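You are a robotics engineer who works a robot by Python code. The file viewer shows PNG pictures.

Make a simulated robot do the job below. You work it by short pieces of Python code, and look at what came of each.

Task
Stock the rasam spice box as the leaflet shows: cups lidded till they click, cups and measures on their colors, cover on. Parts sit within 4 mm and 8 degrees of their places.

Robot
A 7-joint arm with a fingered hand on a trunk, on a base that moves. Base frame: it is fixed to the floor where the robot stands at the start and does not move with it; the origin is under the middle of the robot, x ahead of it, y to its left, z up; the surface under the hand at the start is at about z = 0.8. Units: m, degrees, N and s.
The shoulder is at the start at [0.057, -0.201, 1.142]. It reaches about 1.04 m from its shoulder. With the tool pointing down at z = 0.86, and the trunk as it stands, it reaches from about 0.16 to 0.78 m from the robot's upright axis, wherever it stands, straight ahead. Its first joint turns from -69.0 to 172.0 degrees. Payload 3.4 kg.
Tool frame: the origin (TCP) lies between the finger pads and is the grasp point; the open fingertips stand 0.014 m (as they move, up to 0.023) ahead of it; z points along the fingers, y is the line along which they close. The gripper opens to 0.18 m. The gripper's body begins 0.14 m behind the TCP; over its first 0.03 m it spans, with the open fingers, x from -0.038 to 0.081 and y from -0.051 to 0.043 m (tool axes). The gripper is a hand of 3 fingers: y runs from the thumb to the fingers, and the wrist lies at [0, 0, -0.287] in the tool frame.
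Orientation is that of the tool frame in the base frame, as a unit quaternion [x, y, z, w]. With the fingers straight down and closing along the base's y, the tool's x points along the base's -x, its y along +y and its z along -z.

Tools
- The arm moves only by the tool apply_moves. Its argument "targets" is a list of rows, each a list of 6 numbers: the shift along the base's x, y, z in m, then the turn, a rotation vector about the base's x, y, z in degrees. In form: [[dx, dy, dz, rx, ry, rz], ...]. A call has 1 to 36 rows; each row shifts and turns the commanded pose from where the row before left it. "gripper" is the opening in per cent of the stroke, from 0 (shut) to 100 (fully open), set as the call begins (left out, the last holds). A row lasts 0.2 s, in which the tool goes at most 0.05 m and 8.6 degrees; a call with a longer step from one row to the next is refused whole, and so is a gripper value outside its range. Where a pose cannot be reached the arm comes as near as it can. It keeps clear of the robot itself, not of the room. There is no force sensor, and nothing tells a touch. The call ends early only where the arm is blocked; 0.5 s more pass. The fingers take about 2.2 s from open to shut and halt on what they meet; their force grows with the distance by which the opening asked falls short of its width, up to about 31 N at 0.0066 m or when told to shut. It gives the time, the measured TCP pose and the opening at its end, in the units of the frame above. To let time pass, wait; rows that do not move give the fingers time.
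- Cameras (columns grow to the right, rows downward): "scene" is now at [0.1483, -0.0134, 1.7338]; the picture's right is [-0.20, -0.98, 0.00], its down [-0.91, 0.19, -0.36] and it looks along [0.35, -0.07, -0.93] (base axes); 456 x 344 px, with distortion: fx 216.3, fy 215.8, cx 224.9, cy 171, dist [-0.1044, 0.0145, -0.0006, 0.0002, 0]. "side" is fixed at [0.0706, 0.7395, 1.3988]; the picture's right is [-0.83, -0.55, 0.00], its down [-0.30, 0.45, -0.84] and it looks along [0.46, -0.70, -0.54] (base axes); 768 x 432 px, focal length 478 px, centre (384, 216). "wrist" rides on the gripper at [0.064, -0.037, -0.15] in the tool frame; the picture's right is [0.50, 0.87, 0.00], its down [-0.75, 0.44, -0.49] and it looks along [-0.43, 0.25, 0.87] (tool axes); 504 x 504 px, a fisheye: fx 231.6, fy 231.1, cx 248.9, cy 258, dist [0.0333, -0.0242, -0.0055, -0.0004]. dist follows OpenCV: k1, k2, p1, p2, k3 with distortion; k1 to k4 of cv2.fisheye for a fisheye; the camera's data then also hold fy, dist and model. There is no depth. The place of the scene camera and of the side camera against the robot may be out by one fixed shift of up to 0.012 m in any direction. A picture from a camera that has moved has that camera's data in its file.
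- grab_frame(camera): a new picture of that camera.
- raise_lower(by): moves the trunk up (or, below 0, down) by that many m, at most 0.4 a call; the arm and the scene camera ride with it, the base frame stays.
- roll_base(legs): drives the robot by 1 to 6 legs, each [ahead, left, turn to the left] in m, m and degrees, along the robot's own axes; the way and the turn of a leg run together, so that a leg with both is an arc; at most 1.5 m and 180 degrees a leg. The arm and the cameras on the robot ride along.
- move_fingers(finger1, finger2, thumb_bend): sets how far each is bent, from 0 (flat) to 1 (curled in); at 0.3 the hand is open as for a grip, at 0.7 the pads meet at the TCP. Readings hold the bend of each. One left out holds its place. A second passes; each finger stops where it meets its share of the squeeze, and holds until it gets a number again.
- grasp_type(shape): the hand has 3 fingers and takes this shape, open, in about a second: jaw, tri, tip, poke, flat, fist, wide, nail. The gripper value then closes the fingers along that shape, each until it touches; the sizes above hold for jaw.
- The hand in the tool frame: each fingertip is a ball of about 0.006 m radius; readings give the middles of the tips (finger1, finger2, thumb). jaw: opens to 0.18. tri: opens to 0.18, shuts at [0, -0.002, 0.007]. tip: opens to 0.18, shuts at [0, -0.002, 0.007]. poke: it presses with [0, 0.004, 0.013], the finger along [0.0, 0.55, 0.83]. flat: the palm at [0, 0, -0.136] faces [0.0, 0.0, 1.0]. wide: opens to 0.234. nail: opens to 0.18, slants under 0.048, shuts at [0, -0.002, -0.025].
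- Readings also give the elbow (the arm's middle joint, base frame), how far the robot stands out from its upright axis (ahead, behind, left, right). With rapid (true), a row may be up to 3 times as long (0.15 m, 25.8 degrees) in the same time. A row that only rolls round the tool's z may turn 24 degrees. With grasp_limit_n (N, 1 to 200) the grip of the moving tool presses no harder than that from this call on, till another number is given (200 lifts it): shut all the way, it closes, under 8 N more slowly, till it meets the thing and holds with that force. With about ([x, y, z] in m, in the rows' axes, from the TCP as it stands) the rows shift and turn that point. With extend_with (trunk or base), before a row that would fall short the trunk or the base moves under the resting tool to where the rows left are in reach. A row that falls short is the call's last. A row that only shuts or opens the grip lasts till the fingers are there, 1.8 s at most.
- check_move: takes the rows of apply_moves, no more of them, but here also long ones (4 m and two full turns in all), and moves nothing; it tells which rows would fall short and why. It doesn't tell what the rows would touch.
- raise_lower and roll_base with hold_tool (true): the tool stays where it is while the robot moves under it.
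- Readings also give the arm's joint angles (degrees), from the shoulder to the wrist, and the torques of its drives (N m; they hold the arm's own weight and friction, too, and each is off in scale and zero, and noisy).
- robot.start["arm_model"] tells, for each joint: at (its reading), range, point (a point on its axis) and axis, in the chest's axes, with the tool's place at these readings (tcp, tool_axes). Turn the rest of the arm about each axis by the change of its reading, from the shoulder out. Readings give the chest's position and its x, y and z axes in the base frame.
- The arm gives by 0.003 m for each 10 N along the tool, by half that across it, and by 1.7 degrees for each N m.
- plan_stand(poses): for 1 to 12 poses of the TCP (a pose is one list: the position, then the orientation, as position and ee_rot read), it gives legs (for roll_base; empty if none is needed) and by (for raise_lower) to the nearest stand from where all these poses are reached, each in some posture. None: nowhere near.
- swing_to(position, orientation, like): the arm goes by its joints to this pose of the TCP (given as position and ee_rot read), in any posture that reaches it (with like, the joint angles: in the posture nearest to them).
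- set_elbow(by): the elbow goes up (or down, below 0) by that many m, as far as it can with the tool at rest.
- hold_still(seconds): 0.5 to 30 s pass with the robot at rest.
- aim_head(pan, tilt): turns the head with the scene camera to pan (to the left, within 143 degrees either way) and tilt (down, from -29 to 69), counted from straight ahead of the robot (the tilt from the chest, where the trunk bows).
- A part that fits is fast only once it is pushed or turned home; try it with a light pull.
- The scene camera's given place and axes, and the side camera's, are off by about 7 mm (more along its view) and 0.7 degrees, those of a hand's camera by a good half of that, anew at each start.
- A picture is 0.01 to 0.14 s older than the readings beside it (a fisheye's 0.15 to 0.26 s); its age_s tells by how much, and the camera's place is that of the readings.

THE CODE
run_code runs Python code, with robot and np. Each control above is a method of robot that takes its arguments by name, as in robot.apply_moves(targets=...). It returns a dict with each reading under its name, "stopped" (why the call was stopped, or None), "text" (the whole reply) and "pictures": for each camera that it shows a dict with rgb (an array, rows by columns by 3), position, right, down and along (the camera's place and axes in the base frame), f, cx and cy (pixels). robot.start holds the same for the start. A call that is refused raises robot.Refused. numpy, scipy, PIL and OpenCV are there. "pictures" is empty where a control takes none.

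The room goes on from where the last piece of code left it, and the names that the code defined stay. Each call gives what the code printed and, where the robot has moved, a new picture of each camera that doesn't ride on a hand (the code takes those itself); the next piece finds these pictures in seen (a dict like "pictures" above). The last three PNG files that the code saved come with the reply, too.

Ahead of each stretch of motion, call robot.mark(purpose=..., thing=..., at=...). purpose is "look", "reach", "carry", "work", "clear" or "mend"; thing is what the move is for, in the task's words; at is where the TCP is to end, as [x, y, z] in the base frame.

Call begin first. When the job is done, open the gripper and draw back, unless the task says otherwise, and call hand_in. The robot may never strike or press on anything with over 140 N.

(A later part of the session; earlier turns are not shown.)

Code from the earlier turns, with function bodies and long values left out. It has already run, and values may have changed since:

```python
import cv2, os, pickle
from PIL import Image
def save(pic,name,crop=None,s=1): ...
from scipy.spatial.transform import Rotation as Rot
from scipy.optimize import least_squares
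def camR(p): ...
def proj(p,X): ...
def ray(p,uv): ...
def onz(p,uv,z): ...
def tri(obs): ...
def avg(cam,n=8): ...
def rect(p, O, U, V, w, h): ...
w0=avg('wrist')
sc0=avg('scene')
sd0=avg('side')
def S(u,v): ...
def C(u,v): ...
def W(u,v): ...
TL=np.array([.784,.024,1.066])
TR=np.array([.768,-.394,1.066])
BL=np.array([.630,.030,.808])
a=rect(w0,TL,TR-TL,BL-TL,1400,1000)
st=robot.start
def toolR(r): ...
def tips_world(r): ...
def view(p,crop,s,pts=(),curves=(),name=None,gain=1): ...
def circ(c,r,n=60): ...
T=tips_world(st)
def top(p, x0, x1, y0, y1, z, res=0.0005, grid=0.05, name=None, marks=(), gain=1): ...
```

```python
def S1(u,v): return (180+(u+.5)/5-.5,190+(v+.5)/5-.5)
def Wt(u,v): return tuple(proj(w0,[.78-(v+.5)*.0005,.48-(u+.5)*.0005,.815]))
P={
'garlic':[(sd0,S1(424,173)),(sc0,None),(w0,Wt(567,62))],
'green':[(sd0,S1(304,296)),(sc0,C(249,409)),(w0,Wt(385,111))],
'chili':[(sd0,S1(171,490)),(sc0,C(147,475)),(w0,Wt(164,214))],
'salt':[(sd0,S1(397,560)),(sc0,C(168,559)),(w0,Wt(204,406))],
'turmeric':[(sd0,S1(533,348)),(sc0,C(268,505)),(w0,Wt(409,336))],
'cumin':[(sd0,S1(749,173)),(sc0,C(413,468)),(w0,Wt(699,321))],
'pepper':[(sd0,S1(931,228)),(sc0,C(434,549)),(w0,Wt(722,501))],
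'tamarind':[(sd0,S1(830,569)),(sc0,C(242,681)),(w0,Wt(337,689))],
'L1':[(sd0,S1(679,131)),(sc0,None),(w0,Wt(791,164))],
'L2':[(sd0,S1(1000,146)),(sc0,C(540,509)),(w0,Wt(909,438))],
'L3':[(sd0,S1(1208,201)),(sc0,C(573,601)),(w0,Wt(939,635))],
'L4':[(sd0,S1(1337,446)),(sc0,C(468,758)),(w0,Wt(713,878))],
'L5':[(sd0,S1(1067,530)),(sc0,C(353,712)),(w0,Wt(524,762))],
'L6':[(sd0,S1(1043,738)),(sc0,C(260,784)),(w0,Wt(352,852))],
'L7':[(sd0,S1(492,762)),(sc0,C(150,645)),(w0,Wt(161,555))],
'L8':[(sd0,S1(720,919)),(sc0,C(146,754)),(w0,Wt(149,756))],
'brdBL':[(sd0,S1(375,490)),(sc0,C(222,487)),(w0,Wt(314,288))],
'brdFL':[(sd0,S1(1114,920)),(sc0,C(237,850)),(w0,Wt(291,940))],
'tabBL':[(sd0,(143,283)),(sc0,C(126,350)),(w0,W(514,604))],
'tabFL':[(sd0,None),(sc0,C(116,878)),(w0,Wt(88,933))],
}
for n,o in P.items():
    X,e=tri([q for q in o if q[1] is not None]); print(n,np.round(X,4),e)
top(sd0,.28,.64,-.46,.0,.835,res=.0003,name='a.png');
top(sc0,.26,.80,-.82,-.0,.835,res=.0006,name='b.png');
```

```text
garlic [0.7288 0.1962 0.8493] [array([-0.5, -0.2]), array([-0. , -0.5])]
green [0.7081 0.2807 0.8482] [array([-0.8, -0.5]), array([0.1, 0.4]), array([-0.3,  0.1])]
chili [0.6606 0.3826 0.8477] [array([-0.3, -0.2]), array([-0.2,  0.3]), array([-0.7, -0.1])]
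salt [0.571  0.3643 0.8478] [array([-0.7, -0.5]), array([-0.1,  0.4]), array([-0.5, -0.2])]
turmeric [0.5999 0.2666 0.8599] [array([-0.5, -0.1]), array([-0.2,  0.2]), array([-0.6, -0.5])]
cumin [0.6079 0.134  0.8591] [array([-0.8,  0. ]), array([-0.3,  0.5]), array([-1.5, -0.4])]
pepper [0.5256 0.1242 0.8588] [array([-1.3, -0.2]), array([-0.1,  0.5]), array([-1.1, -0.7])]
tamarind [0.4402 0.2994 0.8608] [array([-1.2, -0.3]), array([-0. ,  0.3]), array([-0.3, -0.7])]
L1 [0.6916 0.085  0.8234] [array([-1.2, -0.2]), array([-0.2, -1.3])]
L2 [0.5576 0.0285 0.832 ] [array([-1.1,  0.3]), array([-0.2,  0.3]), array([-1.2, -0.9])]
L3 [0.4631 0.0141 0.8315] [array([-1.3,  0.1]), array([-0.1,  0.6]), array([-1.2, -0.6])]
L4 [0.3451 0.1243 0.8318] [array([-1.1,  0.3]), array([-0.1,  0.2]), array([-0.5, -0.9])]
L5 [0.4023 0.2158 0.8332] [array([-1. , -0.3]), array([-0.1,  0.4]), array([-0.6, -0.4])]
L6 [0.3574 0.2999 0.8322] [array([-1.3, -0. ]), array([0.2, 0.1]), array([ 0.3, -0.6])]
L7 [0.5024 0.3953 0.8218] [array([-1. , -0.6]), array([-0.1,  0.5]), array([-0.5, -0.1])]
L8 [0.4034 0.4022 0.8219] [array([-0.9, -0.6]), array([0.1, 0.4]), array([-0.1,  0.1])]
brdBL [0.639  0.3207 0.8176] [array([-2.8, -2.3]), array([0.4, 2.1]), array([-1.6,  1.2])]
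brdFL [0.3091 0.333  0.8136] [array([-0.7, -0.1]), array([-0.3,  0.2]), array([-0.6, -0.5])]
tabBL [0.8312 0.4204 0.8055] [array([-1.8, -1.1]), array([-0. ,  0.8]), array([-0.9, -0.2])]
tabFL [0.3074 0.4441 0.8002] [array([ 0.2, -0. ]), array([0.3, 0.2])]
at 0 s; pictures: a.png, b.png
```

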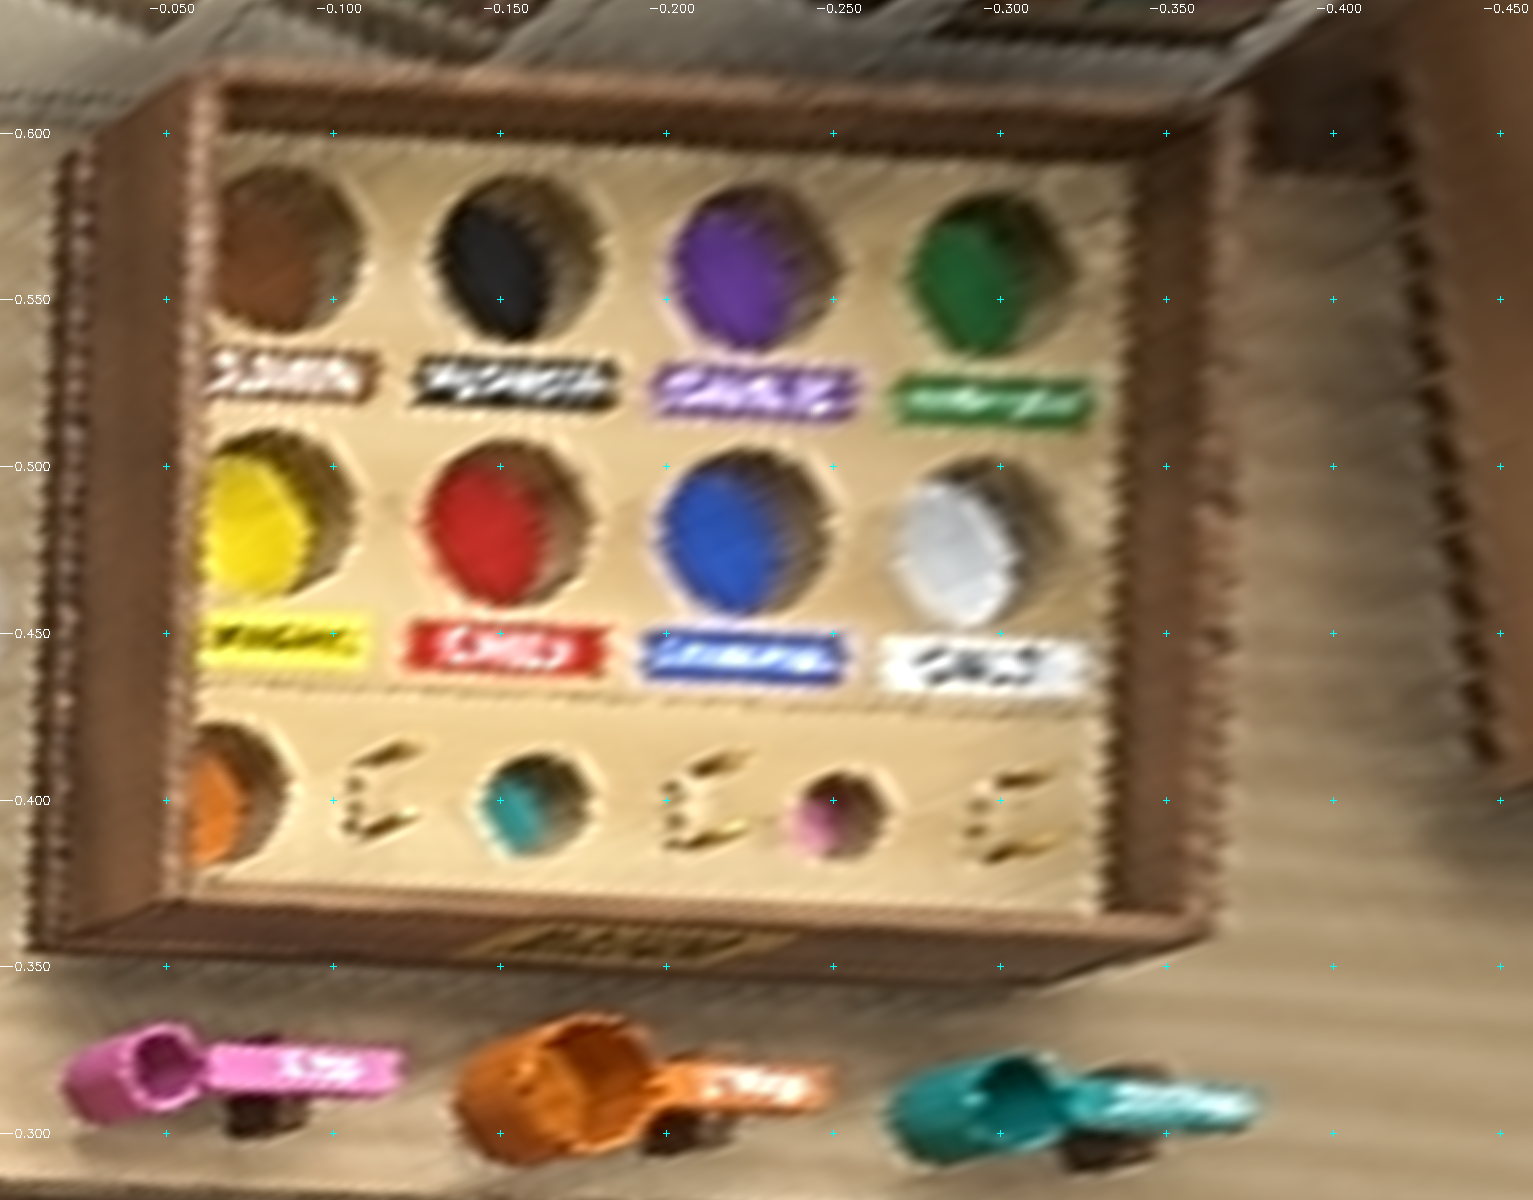

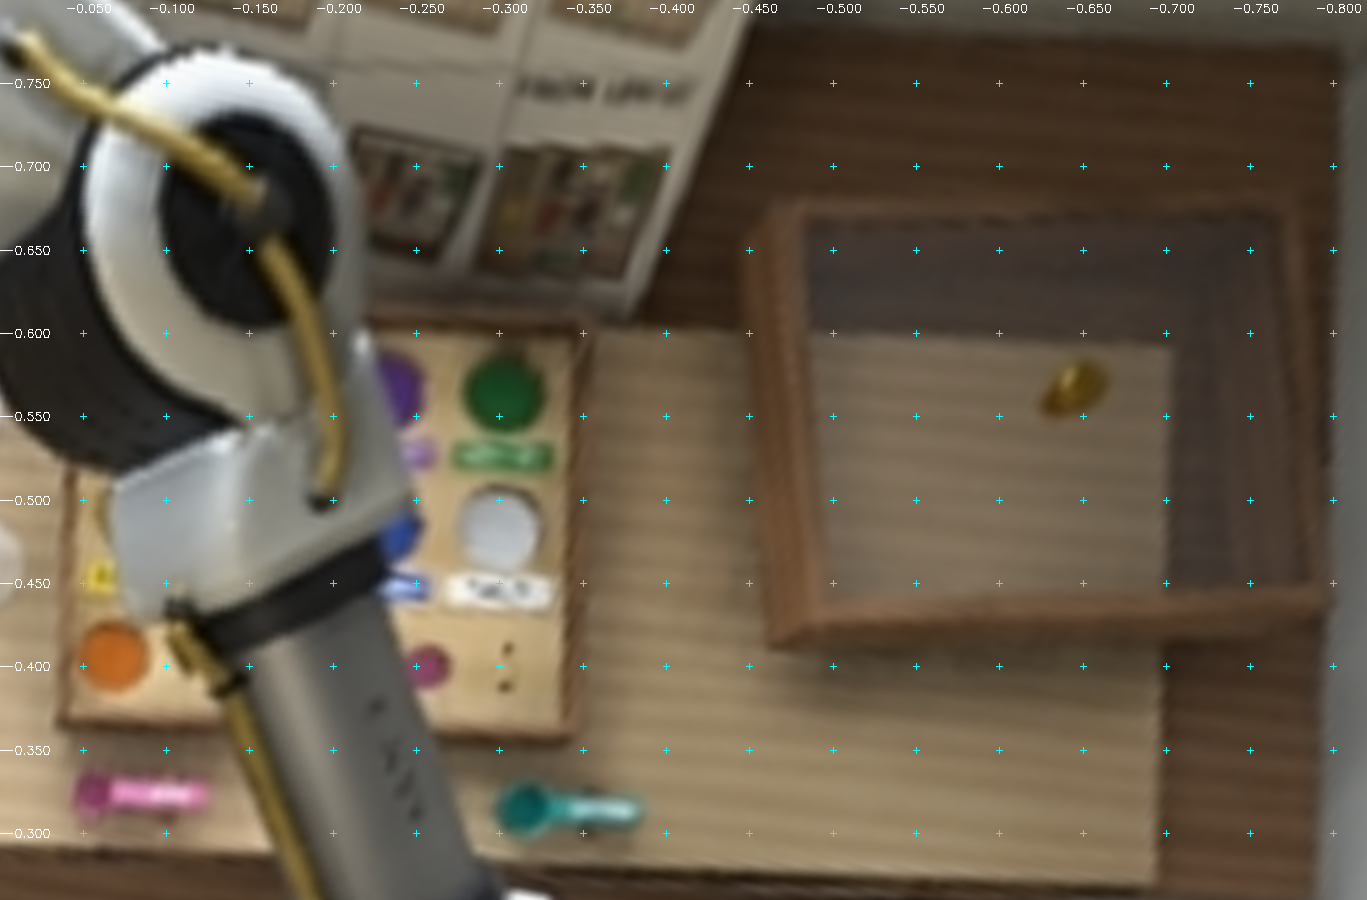

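```python
R0=Rot.from_quat([0,1,0,0])
def Q(yaw): return (Rot.from_euler('z',yaw,degrees=True)*R0)
cups={n:tri([q for q in P[n] if q[1] is not None])[0] for n in ['green','garlic','pepper','cumin','salt','tamarind','chili','turmeric']}
lids={n:tri([q for q in P[n] if q[1] is not None])[0] for n in ['L%d'%i for i in range(1,9)]}
def pose(p,yaw=0): return [float(x) for x in p]+[float(x) for x in Q(yaw).as_quat()]
ps=[pose(cups[n]) for n in ['green','garlic','chili','salt']]+[pose(lids[n]) for n in ['L8','L4','L1']]+[pose([.56,-.30,.86]),pose([.48,-.3,.86])]
print(robot.plan_stand(poses=ps))
print(robot.plan_stand(poses=ps+[pose([.32,-.08,.83]),pose([.31,-.35,.83]),pose([.543,-.614,.88])]))
p0=np.array(st['position'])
for n in ['pepper','cumin','garlic','green']:
    print(n,robot.check_move(targets=[list(cups[n]-p0)+[0,0,0]])['text'])
```

```text
{'stopped': None, 'text': 'legs: [[0.0, 0.3, 0.0]]\nby: -0.2', 'legs': [[0.0, 0.3, 0.0]], 'by': -0.2, 'pictures': {}}
{'stopped': None, 'text': 'legs: [[0.0, -0.075, 0.0], [0.0, 0.0, 90.0]]\nby: 0.2', 'legs': [[0.0, -0.075, 0.0], [0.0, 0.0, 90.0]], 'by': 0.2, 'pictures': {}}
pepper every row is in reach
fingertips at the last pose, as now bent (base frame): [[0.442, 0.172, 0.853], [0.608, 0.172, 0.853], [0.525, 0.028, 0.853]]
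cumin every row is in reach
fingertips at the last pose, as now bent (base frame): [[0.524, 0.182, 0.853], [0.69, 0.182, 0.853], [0.607, 0.038, 0.853]]
garlic would fall short: row 1 (row 1: joint 2 at its end (1 is at the shoulder); short by 0.06 m and 0.0 degrees; the last pose is in reach with the trunk moved by -0.1 m; with extend_with the robot looks for a place from which the rows are in reach)
fingertips at the last pose, as now bent (base frame): [[0.645, 0.244, 0.843], [0.811, 0.244, 0.843], [0.728, 0.1, 0.843]]
green would fall short: row 1 (row 1: joint 2 at its end (1 is at the shoulder); short by 0.184 m and 0.0 degrees; no clear posture reaches the last pose from here; it does with the base 0.1 m ahead and 0.0 to the left and the trunk moved by -0.15; it does with the tool turned by [21.0, -21.0, 0.0] degrees about the base axes; with extend_with the robot looks for a place from which the rows are in reach)
fingertips at the last pose, as now bent (base frame): [[0.624, 0.329, 0.842], [0.79, 0.329, 0.842], [0.707, 0.185, 0.842]]
at 0 s; pictures: scene, side
```

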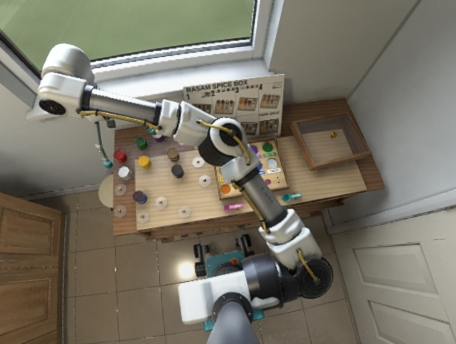

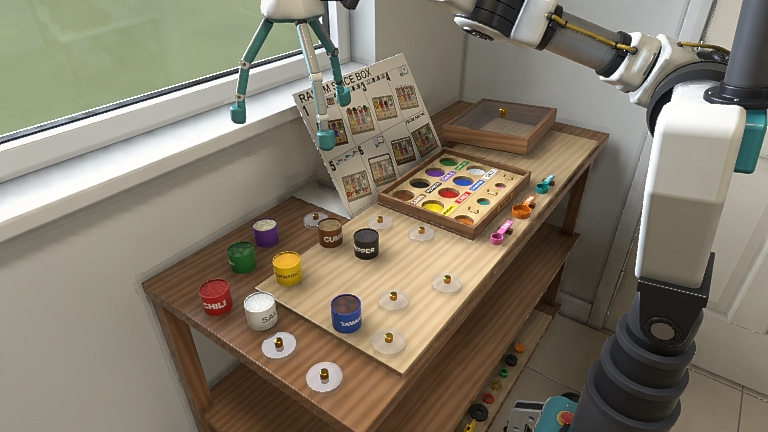

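```python
AM=st['arm_model']; q_at=np.array(AM['at']); PT=np.array(AM['point']); AX=np.array(AM['axis']); AX/=np.linalg.norm(AX,axis=1,keepdims=True)
RNG=np.array(AM['range'],float); TCP0=np.array(AM['tcp']); TA0=Rot.from_matrix(np.array(AM['tool_axes']).T).as_matrix()
def rod(a,t):
    K=np.array([[0,-a[2],a[1]],[a[2],0,-a[0]],[-a[1],a[0],0]]); return np.eye(3)+np.sin(t)*K+(1-np.cos(t))*K@K
def fk(q,cp,cR):
    R=np.eye(3); t=np.zeros(3); pts=[]
    for i in range(7):
        pts.append(R@PT[i]+t)
        Ri=rod(AX[i],np.radians(q[i]-q_at[i])); t=R@(PT[i]-Ri@PT[i])+t; R=R@Ri
    return cR@(R@TCP0+t)+cp, cR@R@TA0, np.array(pts)@cR.T+cp
cp0=np.array(st['chest position']); cR0=np.array(st['chest axes']).T
print(fk(q_at,cp0,cR0))
def ik(p,yaw,cp,cR,q0):
    Rt=Q(yaw).as_matrix(); mid=RNG.mean(1); half=(RNG[:,1]-RNG[:,0])/2
    def res(q):
        x,R,_=fk(q,cp,cR)
        return np.r_[(x-p)*1000,Rot.from_matrix(R@Rt.T).as_rotvec()*300,(((q-mid)/half)**4*1.0)[:6]]
    s=least_squares(res,np.clip(q0,RNG[:,0]+.1,RNG[:,1]-.1),bounds=(RNG[:,0],RNG[:,1]))
    return s.x,np.linalg.norm(s.fun[:6]),np.min(np.minimum(s.x-RNG[:,0],RNG[:,1]-s.x)[:6])
tg={**{n:cups[n] for n in ['green','garlic','chili','salt']},**{n:lids[n] for n in ['L8','L7','L6','L4']},'gh':np.array([.56,-.30,.86]),'ghu':np.array([.56,-.30,.95]),'gu':np.array([.729,.196,.95]),'mp':np.array([.32,-.08,.83]),'mt':np.array([.31,-.35,.83])}
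for by in [.25,.3,.35,.4]:
    print('base y',by)
    for n,p in tg.items():
        q,e,m=ik(p,0,cp0+[0,by,0],cR0,np.array([80,10,-60,60,90,-90,0.]))
        print('  ',n,np.round(q),'err %.1f margin %.0f'%(e,m),'elbow',np.round(fk(q,cp0+[0,by,0],cR0)[2][3],2))
```

```text
(array([0.55045173, 0.24068329, 1.13438778]), array([[-9.99957497e-01, -2.49166514e-05,  2.91435841e-03],
       [ 1.30400000e-05,  1.00000004e+00, -1.00846172e-04],
       [-2.91435607e-03, -9.83438824e-05, -9.99957538e-01]]), array([[ 0.05669922, -0.12590006,  1.14179715],
       [ 0.05669922, -0.20080006,  1.14177468],
       [ 0.16095642, -0.16511434,  1.17637257],
       [ 0.39120216, -0.05405016,  1.26718482],
       [ 0.44220804,  0.03943274,  1.31812272],
       [ 0.54967041,  0.24069785,  1.42162095],
       [ 0.54975069,  0.24071423,  1.36656342]]))
base y 0.25
   green [101.   8. -99.  67.  97. -84. -31.] err 0.0 margin 31 elbow [0.44 0.03 1.17]
   garlic [102.  16. -99.  69.  97. -84. -38.] err 0.0 margin 31 elbow [ 0.44 -0.02  1.17]
   chili [101.  -1. -98.  68.  97. -85. -21.] err 0.0 margin 22 elbow [0.44 0.09 1.17]
   salt [ 105.    8. -100.   94.   97.  -81.   -6.] err 0.0 margin 31 elbow [0.44 0.02 1.19]
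   L8 [ 104.    6. -101.  118.   92.  -78.   22.] err 0.0 margin 26 elbow [0.44 0.04 1.18]
   L7 [ 103.    6. -100.  103.   93.  -79.    6.] err 0.0 margin 29 elbow [0.44 0.04 1.17]
   L6 [ 107.   20. -103.  138.   90.  -77.   27.] err 0.0 margin 6 elbow [ 0.42 -0.05  1.2 ]
   L4 [  62.   43.  -57.  144.   86. -115.    4.] err 41.3 margin 0 elbow [ 0.31 -0.19  0.98]
   gh [102.  74. -95.  92.  91. -89. -73.] err 0.0 margin 26 elbow [ 0.19 -0.31  1.15]
   ghu [ 118.   73. -103.   90.   96.  -97.  -73.] err 0.0 margin 18 elbow [ 0.19 -0.31  1.19]
   gu [ 112.   14. -101.   66.  106.  -89.  -40.] err 0.0 margin 26 elbow [ 0.43 -0.01  1.23]
   mp [ 59.  90. -57. 144.  92. -88. -36.] err 44.7 margin 0 elbow [ 0.09 -0.34  1.14]
   mt [ 53. 115. -64. 123.  97. -68. -80.] err 0.0 margin 21 elbow [-0.03 -0.31  1.25]
base y 0.3
   green [102.  14. -99.  73.  97. -84. -32.] err 0.0 margin 31 elbow [0.44 0.03 1.17]
   garlic [102.  21. -99.  72.  97. -84. -40.] err 0.0 margin 31 elbow [ 0.43 -0.01  1.17]
   chili [102.   6. -99.  76.  97. -83. -21.] err 0.0 margin 29 elbow [0.44 0.09 1.17]
   salt [ 105.   15. -101.  100.   96.  -80.   -7.] err 0.0 margin 35 elbow [0.43 0.03 1.19]
   L8 [ 105.   13. -102.  125.   91.  -77.   21.] err 0.0 margin 19 elbow [0.44 0.04 1.19]
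   L7 [ 103.   14. -101.  110.   92.  -79.    5.] err 0.0 margin 34 elbow [0.44 0.04 1.18]
   L6 [ 106.   29. -103.  143.   88.  -78.   23.] err 0.0 margin 1 elbow [ 0.41 -0.06  1.19]
   L4 [ 145.   38. -147.  144.  105.  -50.  -10.] err 46.4 margin 0 elbow [ 0.29 -0.12  1.36]
   gh [101.  74. -95.  84.  91. -90. -80.] err 0.0 margin 25 elbow [ 0.19 -0.26  1.15]
   ghu [ 118.   72. -103.   81.   95.  -98.  -81.] err 0.0 margin 17 elbow [ 0.2  -0.26  1.19]
   gu [ 112.   20. -102.   69.  106.  -89.  -42.] err 0.0 margin 26 elbow [ 0.42 -0.    1.23]
   mp [ -8. 147. -21. 144. 115. -26. -57.] err 23.1 margin 0 elbow [ 0.17 -0.12  1.44]
   mt [ 52. 114. -65. 114.  99. -68. -88.] err 0.0 margin 30 elbow [-0.03 -0.26  1.24]
base y 0.35
   green [ 102.   20. -100.   77.   97.  -84.  -34.] err 0.0 margin 31 elbow [0.43 0.04 1.17]
   garlic [102.  26. -99.  74.  96. -84. -43.] err 0.0 margin 31 elbow [0.41 0.01 1.17]
   chili [ 103.   13. -100.   82.   97.  -83.  -22.] err 0.0 margin 32 elbow [0.44 0.09 1.18]
   salt [ 106.   22. -101.  105.   96.  -81.   -9.] err 0.0 margin 34 elbow [0.42 0.03 1.19]
   L8 [ 105.   21. -103.  131.   89.  -78.   19.] err 0.0 margin 13 elbow [0.43 0.04 1.19]
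   L7 [ 104.   21. -102.  115.   91.  -79.    4.] err 0.0 margin 29 elbow [0.43 0.04 1.18]
   L6 [  66.   32.  -65.  144.   81. -115.   14.] err 13.3 margin 0 elbow [ 0.36 -0.03  0.98]
   L4 [ 144.   54. -147.  144.  100.  -62.  -18.] err 47.1 margin 0 elbow [ 0.24 -0.15  1.3 ]
   gh [101.  72. -95.  74.  91. -90. -89.] err 0.0 margin 25 elbow [ 0.2  -0.21  1.15]
   ghu [ 117.   71. -103.   71.   94.  -97.  -90.] err 0.0 margin 18 elbow [ 0.21 -0.2   1.19]
   gu [ 113.   25. -102.   71.  105.  -89.  -45.] err 0.0 margin 26 elbow [0.41 0.02 1.23]
   mp [ 161.  120. -144.  144.   79. -115.  -54.] err 3.9 margin 0 elbow [ 0.   -0.19  0.97]
   mt [ 51. 112. -64. 104. 102. -69. -96.] err 0.0 margin 35 elbow [-0.01 -0.22  1.24]
base y 0.4
   green [ 103.   26. -100.   79.   96.  -84.  -37.] err 0.0 margin 31 elbow [0.42 0.06 1.17]
   garlic [102.  31. -99.  74.  96. -85. -47.] err 0.0 margin 30 elbow [0.4  0.03 1.17]
   chili [ 104.   20. -100.   87.   97.  -82.  -24.] err 0.0 margin 33 elbow [0.43 0.1  1.18]
   salt [ 106.   29. -101.  109.   95.  -81.  -11.] err 0.0 margin 34 elbow [0.41 0.04 1.19]
   L8 [ 104.   29. -103.  136.   88.  -79.   16.] err 0.0 margin 8 elbow [0.41 0.04 1.18]
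   L7 [ 103.   28. -102.  120.   90.  -80.    1.] err 0.0 margin 24 elbow [0.41 0.04 1.17]
   L6 [  63.   39.  -60.  144.   83. -115.    7.] err 27.4 margin 0 elbow [ 0.33 -0.02  0.98]
   L4 [ 145.   70. -147.  144.   96.  -73.  -26.] err 41.3 margin 0 elbow [ 0.17 -0.16  1.23]
   gh [101.  69. -95.  60.  92. -89. -99.] err 0.0 margin 26 elbow [ 0.22 -0.15  1.15]
   ghu [ 115.   67. -103.   57.   94.  -97. -100.] err 0.0 margin 18 elbow [ 0.23 -0.14  1.19]
   gu [ 113.   29. -103.   72.  105.  -90.  -49.] err 0.0 margin 25 elbow [0.4  0.04 1.23]
   mp [ 46. 114. -56. 139.  92. -67. -59.] err 0.0 margin 5 elbow [-0.01 -0.16  1.25]
   mt [  48.  109.  -61.   93.  104.  -71. -104.] err 0.0 margin 38 elbow [ 0.   -0.17  1.23]
at 0 s; pictures: none, as the robot has not moved
```

```python
print(onz(sc0,[[66,215],[62,250],[62,330],[100,195],[110,205],[200,245],[248,238],[195,270],[205,328],[262,322]],0.0).round(3))
save(sc0,'a.png',s=3)
top(sc0,-.5,1.0,-.6,1.3,0.0,res=.0015,grid=.2,name='b.png');
print(tri([(sd0,(0,219)),(w0,W(700,800))]))
```

```text
[[ 0.683  1.247  0.   ]
 [ 0.398  1.277  0.   ]
 [-0.19   1.286  0.   ]
 [ 0.802  0.939 -0.   ]
 [ 0.697  0.852 -0.   ]
 [ 0.242  0.162  0.   ]
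 [ 0.218 -0.212  0.   ]
 [ 0.069  0.23   0.   ]
 [-0.333  0.229  0.   ]
 [-0.378 -0.173  0.   ]]
(array([0.75822167, 0.59002442, 1.08052128]), [array([-8.1, -9.3]), array([ 0.3, -6.7])])
at 0 s; pictures: a.png, b.png
```

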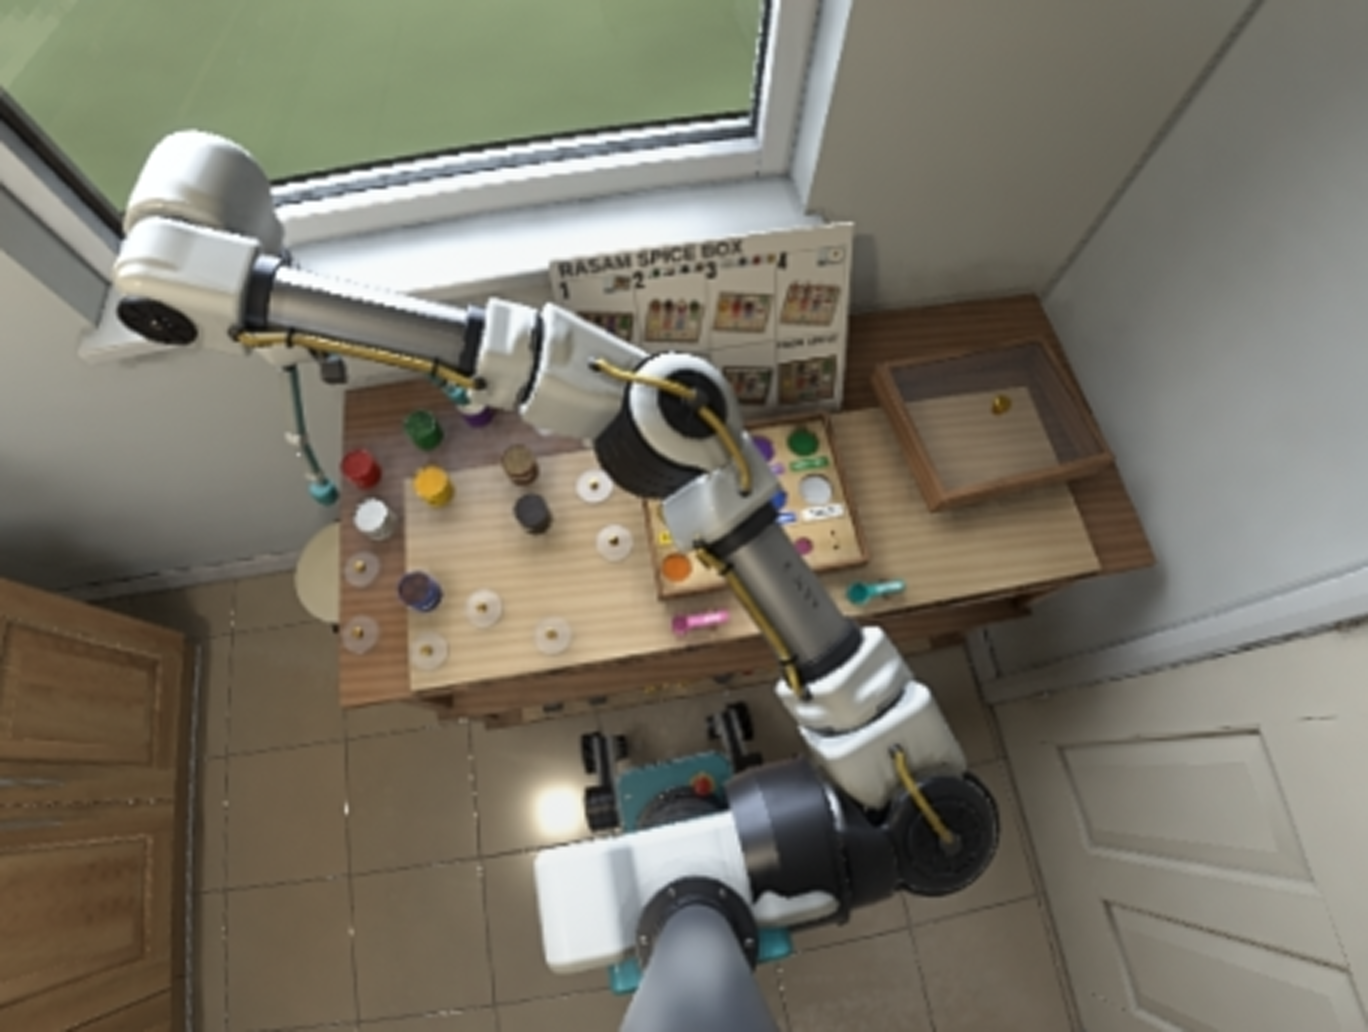

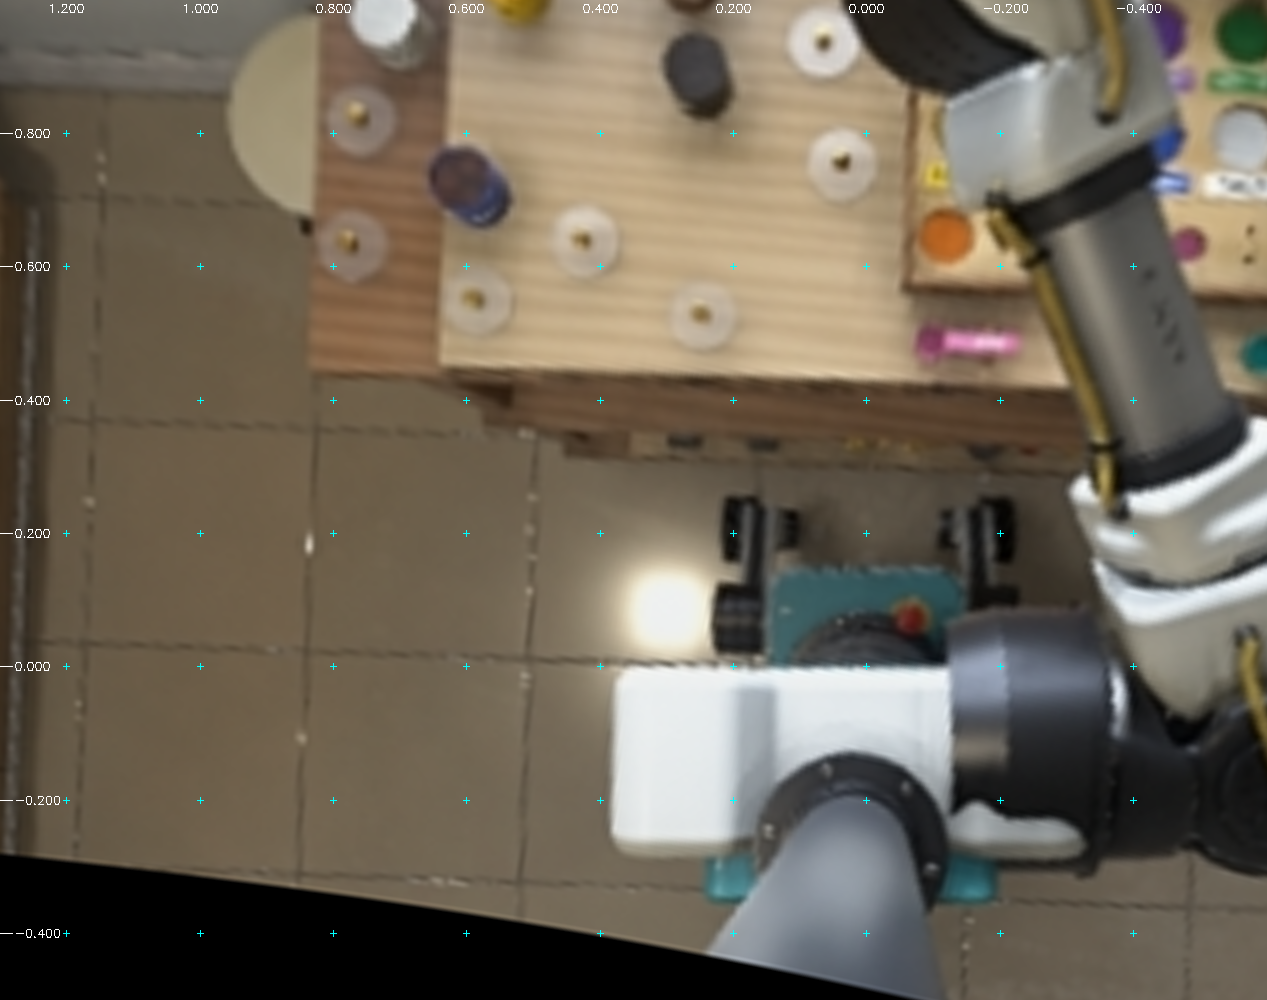

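```python
print(tri([(sc0,(78.5/3,352/3)),(w0,W(715,783))]))
print(tri([(sc0,(78.5/3,352/3)),(w0,W(715,783))]))
u=np.array([np.sin(np.radians(2)),np.cos(np.radians(2)),0])
def line(x,z,y0=-.3,y1=.8): return np.array([[x+0.035*y,y,z] for y in np.linspace(y0,y1,40)])
cs=[line(.78,1.03),line(.80,1.03),line(.80,1.06)]
view(sd0,(0,0,400,300),3,curves=cs,name='a.png'); view(w0,(0,250,420,504),3,curves=cs,name='b.png');view(sc0,(0,40,320,160),4,curves=cs,name='c.png');
```

```text
(array([0.83742491, 0.73353225, 1.01660964]), [array([0. , 1.2]), array([-1.2,  1.6])])
(array([0.83742491, 0.73353225, 1.01660964]), [array([0. , 1.2]), array([-1.2,  1.6])])
at 0 s; pictures: a.png, b.png, c.png
```

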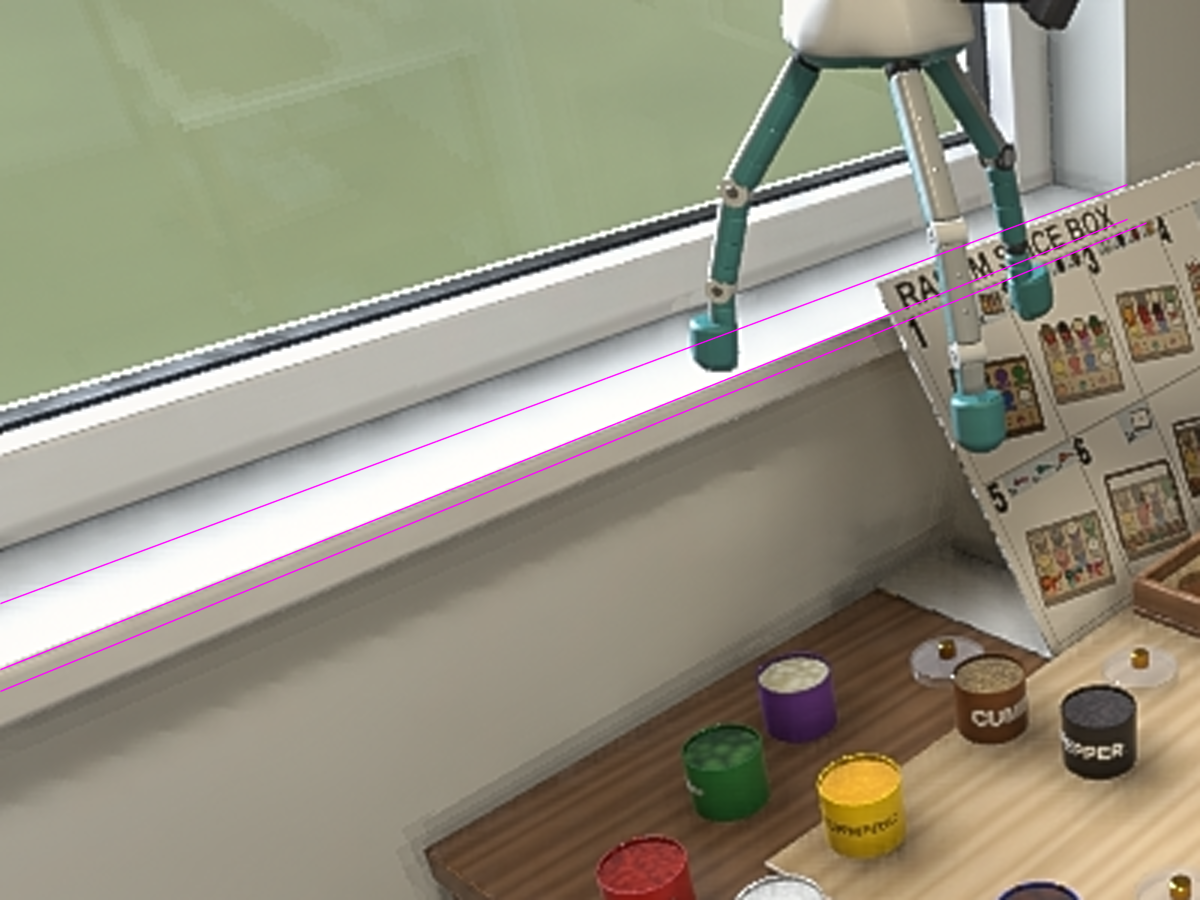

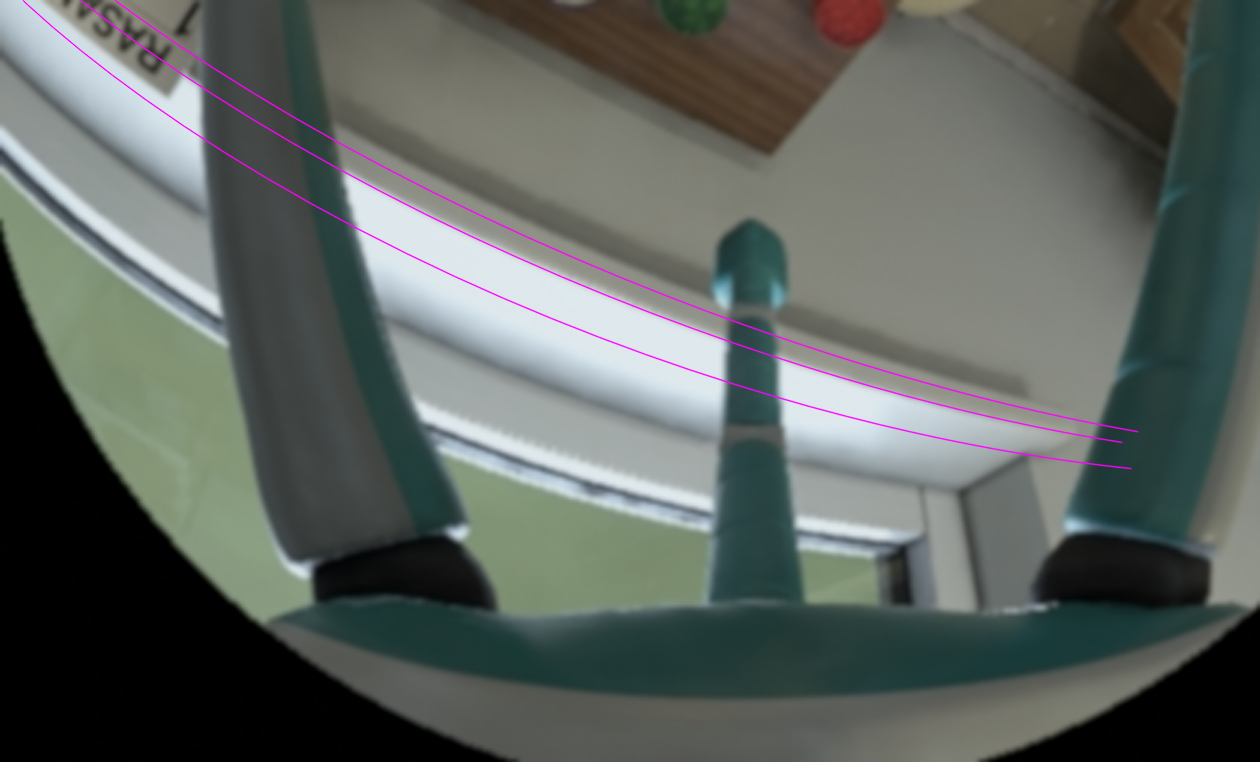

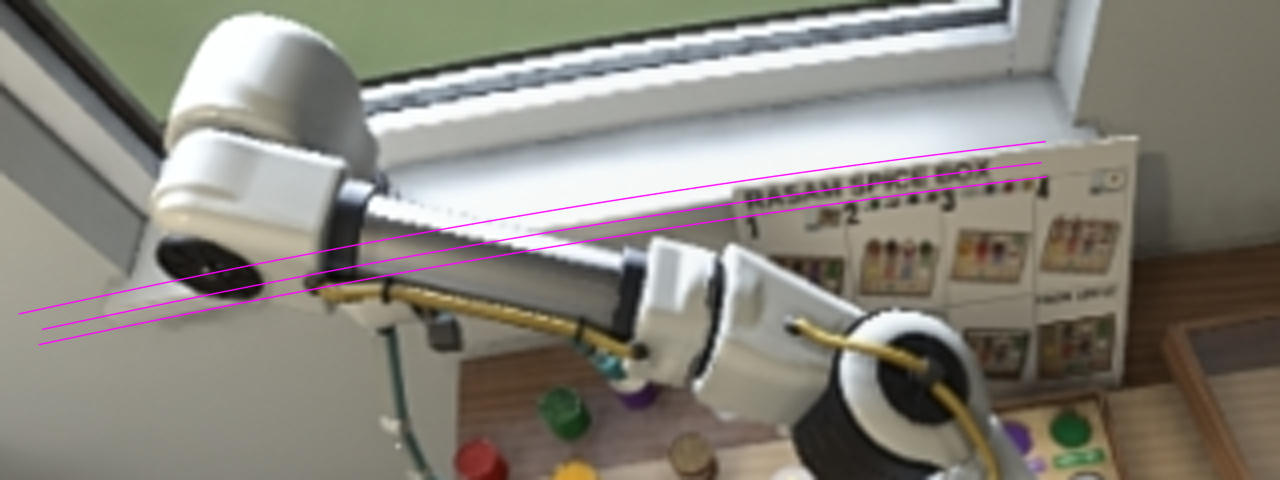

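```python
WV=[]  # wrist views
def wview(r,tag,n=6):
    p=avg('wrist',n); p['tag']=tag; p['tp']=np.array(r['position']); p['tq']=np.array(r['ee_rot']); p['tips']=np.array(r['fingertips']); WV.append(p); return p
w0.update(tag='start',tp=np.array(st['position']),tq=np.array(st['ee_rot']),tips=np.array(st['fingertips'])); WV.append(w0)
robot.mark(purpose='reach',thing='cumin cup',at=[0.608,0.134,0.85])
r=robot.roll_base(legs=[[0,0.30,0]],hold_tool=True)
print(r['text'])
w1=wview(r,'rolled'); sc1=avg('scene'); sd1=avg('side')
save(w1,'a.png',s=2)
```

```text
t: 6.8
position: [0.5545, 0.256, 1.1325]
ee_rot: [-0.006, 1.0, 0.001, 0.0]
grip_width: 0.1796
shape: jaw
bend: [0.3, 0.3, 0.3]
fingertips: [[0.0835, 0.0489, 0.0072], [-0.0826, 0.0479, 0.0073], [-0.0002, -0.0954, 0.0062]]
joint angles: [114.3, 27.0, -69.0, 98.1, 111.0, -115.3, -11.3]
joint torques: [23.37, 0.27, 7.29, -1.64, -0.63, -0.35, -0.26]
elbow: [0.397, -0.0337, 1.2601]
trunk travel left (down, up): [-0.251, 0.291]
robot x, y, heading: [-0.0005, 0.3109, 1.0]
stands out: [0.647, 0.257, 0.239, 0.431]
chest position: [0.0389, 0.3068, 1.1441]
chest axes: [[0.9919, 0.0142, -0.1259], [-0.0139, 0.9999, 0.0028], [0.1259, -0.0011, 0.992]]
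head pan, tilt: [-11.8, 68.8]
at 7 s; pictures: scene, side, a.png
```

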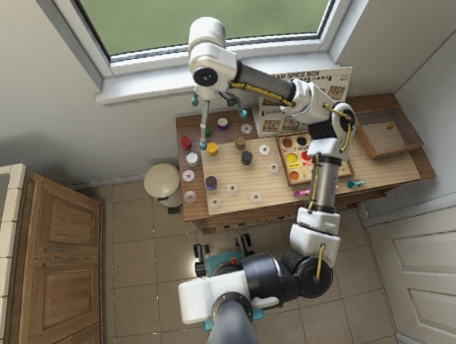

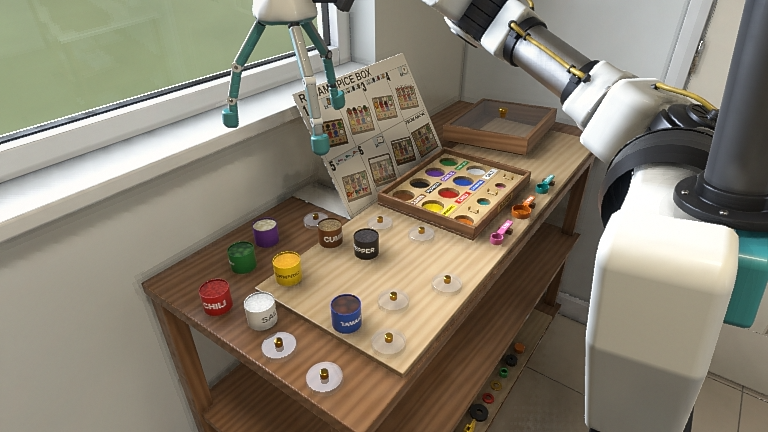

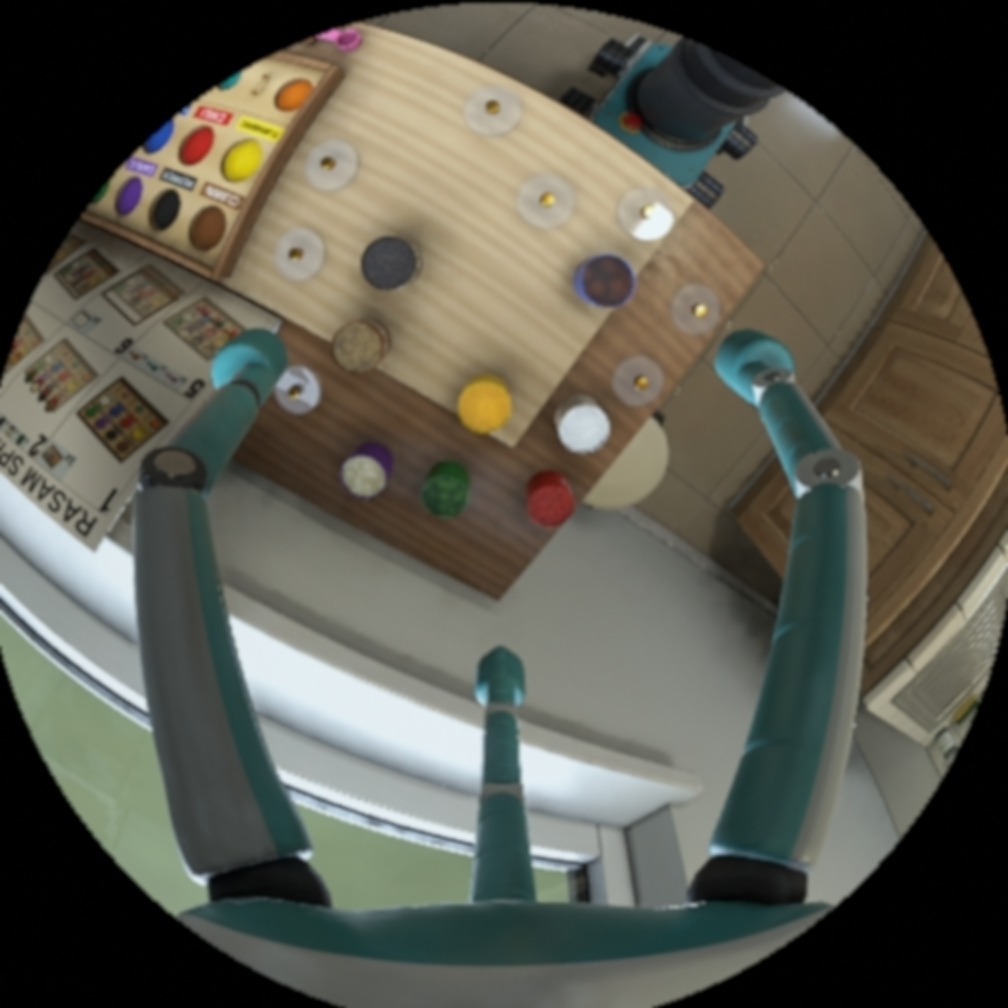

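```python
last=r
CMD={'p':np.array(r['position']),'R':Rot.from_quat(r['ee_rot'])}
def yaw_of(R):
    return (R*R0.inv()).as_euler('ZYX',degrees=True)[0]
def tilt_of(R):
    return R.as_matrix()[:2,2]*57.3
def path_rows(p0,Ra,wps,Rb,vmax=.04,rmax=8.0,blend=.03,vend=.008,vstart=.012,acc=.012,rot_span=(0,1)):
    pts=[np.array(p0,float)]+[np.array(w,float) for w in wps]
    dense=[pts[0]]
    for i in range(1,len(pts)-1):
        a,b,c=pts[i-1],pts[i],pts[i+1]
        la,lc=np.linalg.norm(b-a),np.linalg.norm(c-b)
        da=min(blend,la*(.5 if i>1 else .6)); dc=min(blend,lc*(.5 if i<len(pts)-2 else .6))
        s=b+(a-b)/max(la,1e-9)*da; e=b+(c-b)/max(lc,1e-9)*dc
        for t in np.linspace(0,1,15): dense.append((1-t)**2*s+2*t*(1-t)*b+t*t*e)
    dense.append(pts[-1]); dense=np.array(dense)
    L=np.r_[0,np.cumsum(np.linalg.norm(np.diff(dense,axis=0),axis=1))]; tot=L[-1]
    rv=(Rb*Ra.inv()).as_rotvec(degrees=True); ang=np.linalg.norm(rv)
    for n in range(1,37):
        k=np.arange(n); v=np.minimum(np.minimum(vstart+acc*k,vend+acc*k[::-1]),vmax)
        if v.sum()<tot-1e-9: continue
        s=np.cumsum(v)/v.sum()
        f=np.clip((s-rot_span[0])/(rot_span[1]-rot_span[0]),0,1)
        if ang*np.max(np.diff(np.r_[0,f]))<=rmax: break
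    else: raise ValueError('too long')
    X=np.stack([np.interp(s*tot,L,dense[:,j]) for j in range(3)],-1) if tot>1e-9 else np.tile(pts[0],(n,1))
    d=np.diff(np.vstack([pts[0],X]),axis=0); df=np.diff(np.r_[0,f])
    return [[float(x) for x in np.r_[d[i],rv*df[i]]] for i in range(n)]
def show(r):
    R=Rot.from_quat(r['ee_rot'])
    print('t',r['t'],'pos',r['position'],'err mm',np.round((np.array(r['position'])-CMD['p'])*1000,1),'yaw %.1f'%yaw_of(R),'tilt',np.round(tilt_of(R),2),'w',r['grip_width'],'stopped',r['stopped'])
    print('   q',r['joint angles'],'tau',r['joint torques'],'base',r['robot x, y, heading'])
def go(wps,yaw=None,grip=None,R=None,extra={},pre=0,**kw):
    global last
    if np.ndim(wps)==1: wps=[wps]
    Rb=R if R is not None else (CMD['R'] if yaw is None else Q(yaw))
    rows=[[0.]*6]*pre+path_rows(CMD['p'],CMD['R'],wps,Rb,**kw)
    c=robot.check_move(targets=rows)
    if 'every row is in reach' not in c['text']:
        print(c['text']); raise RuntimeError('reach')
    a=dict(targets=rows,**extra)
    if grip is not None: a['gripper']=float(grip)
    last=robot.apply_moves(**a)
    CMD['p']=np.array(wps[-1],float); CMD['R']=Rb
    show(last); return last
def grip(g,limit=None):
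    global last
    a=dict(targets=[[0.]*6],gripper=float(g))
    if limit: a['grasp_limit_n']=limit
    last=robot.apply_moves(**a); show(last); print('   tips',last['fingertips']); return last
robot.mark(purpose='reach',thing='cumin cup',at=[0.608,0.134,0.855])
r=go([[.608,.134,.99],[.608,.134,.925]],yaw=-35,grip=42,blend=.06)
print(r['text']); print(r['pictures'].keys())
w2=wview(r,'hover cumin'); save(w2,'a.png',s=2)
```

```text
t 10.1 pos [0.6073, 0.1366, 0.9269] err mm [-0.7  2.6  1.9] yaw -34.6 tilt [-0.18  0.18] w 0.0746 stopped None
   q [109.5, 43.9, -95.2, 106.2, 99.6, -91.0, 7.5] tau [23.17, -1.18, 9.88, -1.0, -0.68, -0.34, -0.19] base [-0.0005, 0.3108, 1.0]
t: 10.1
position: [0.6073, 0.1366, 0.9269]
ee_rot: [0.297, 0.955, 0.001, -0.002]
grip_width: 0.0746
shape: jaw
bend: [0.53, 0.53, 0.53]
fingertips: [[0.0378, 0.0219, 0.0076], [-0.0381, 0.0221, 0.0072], [0.0004, -0.0435, 0.0069]]
joint angles: [109.5, 43.9, -95.2, 106.2, 99.6, -91.0, 7.5]
joint torques: [23.17, -1.18, 9.88, -1.0, -0.68, -0.34, -0.19]
elbow: [0.3514, -0.1331, 1.2086]
joints allow a turn about the tool's z of: [180.0, -180.0]
trunk travel left (down, up): [-0.251, 0.291]
robot x, y, heading: [-0.0005, 0.3108, 1.0]
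stands out: [0.689, 0.257, 0.239, 0.522]
chest position: [0.0395, 0.3049, 1.1457]
chest axes: [[0.992, 0.0143, -0.1254], [-0.0139, 0.9999, 0.0041], [0.1255, -0.0023, 0.9921]]
head pan, tilt: [-11.8, 68.8]
dict_keys([])
at 10 s; pictures: scene, side, a.png
```

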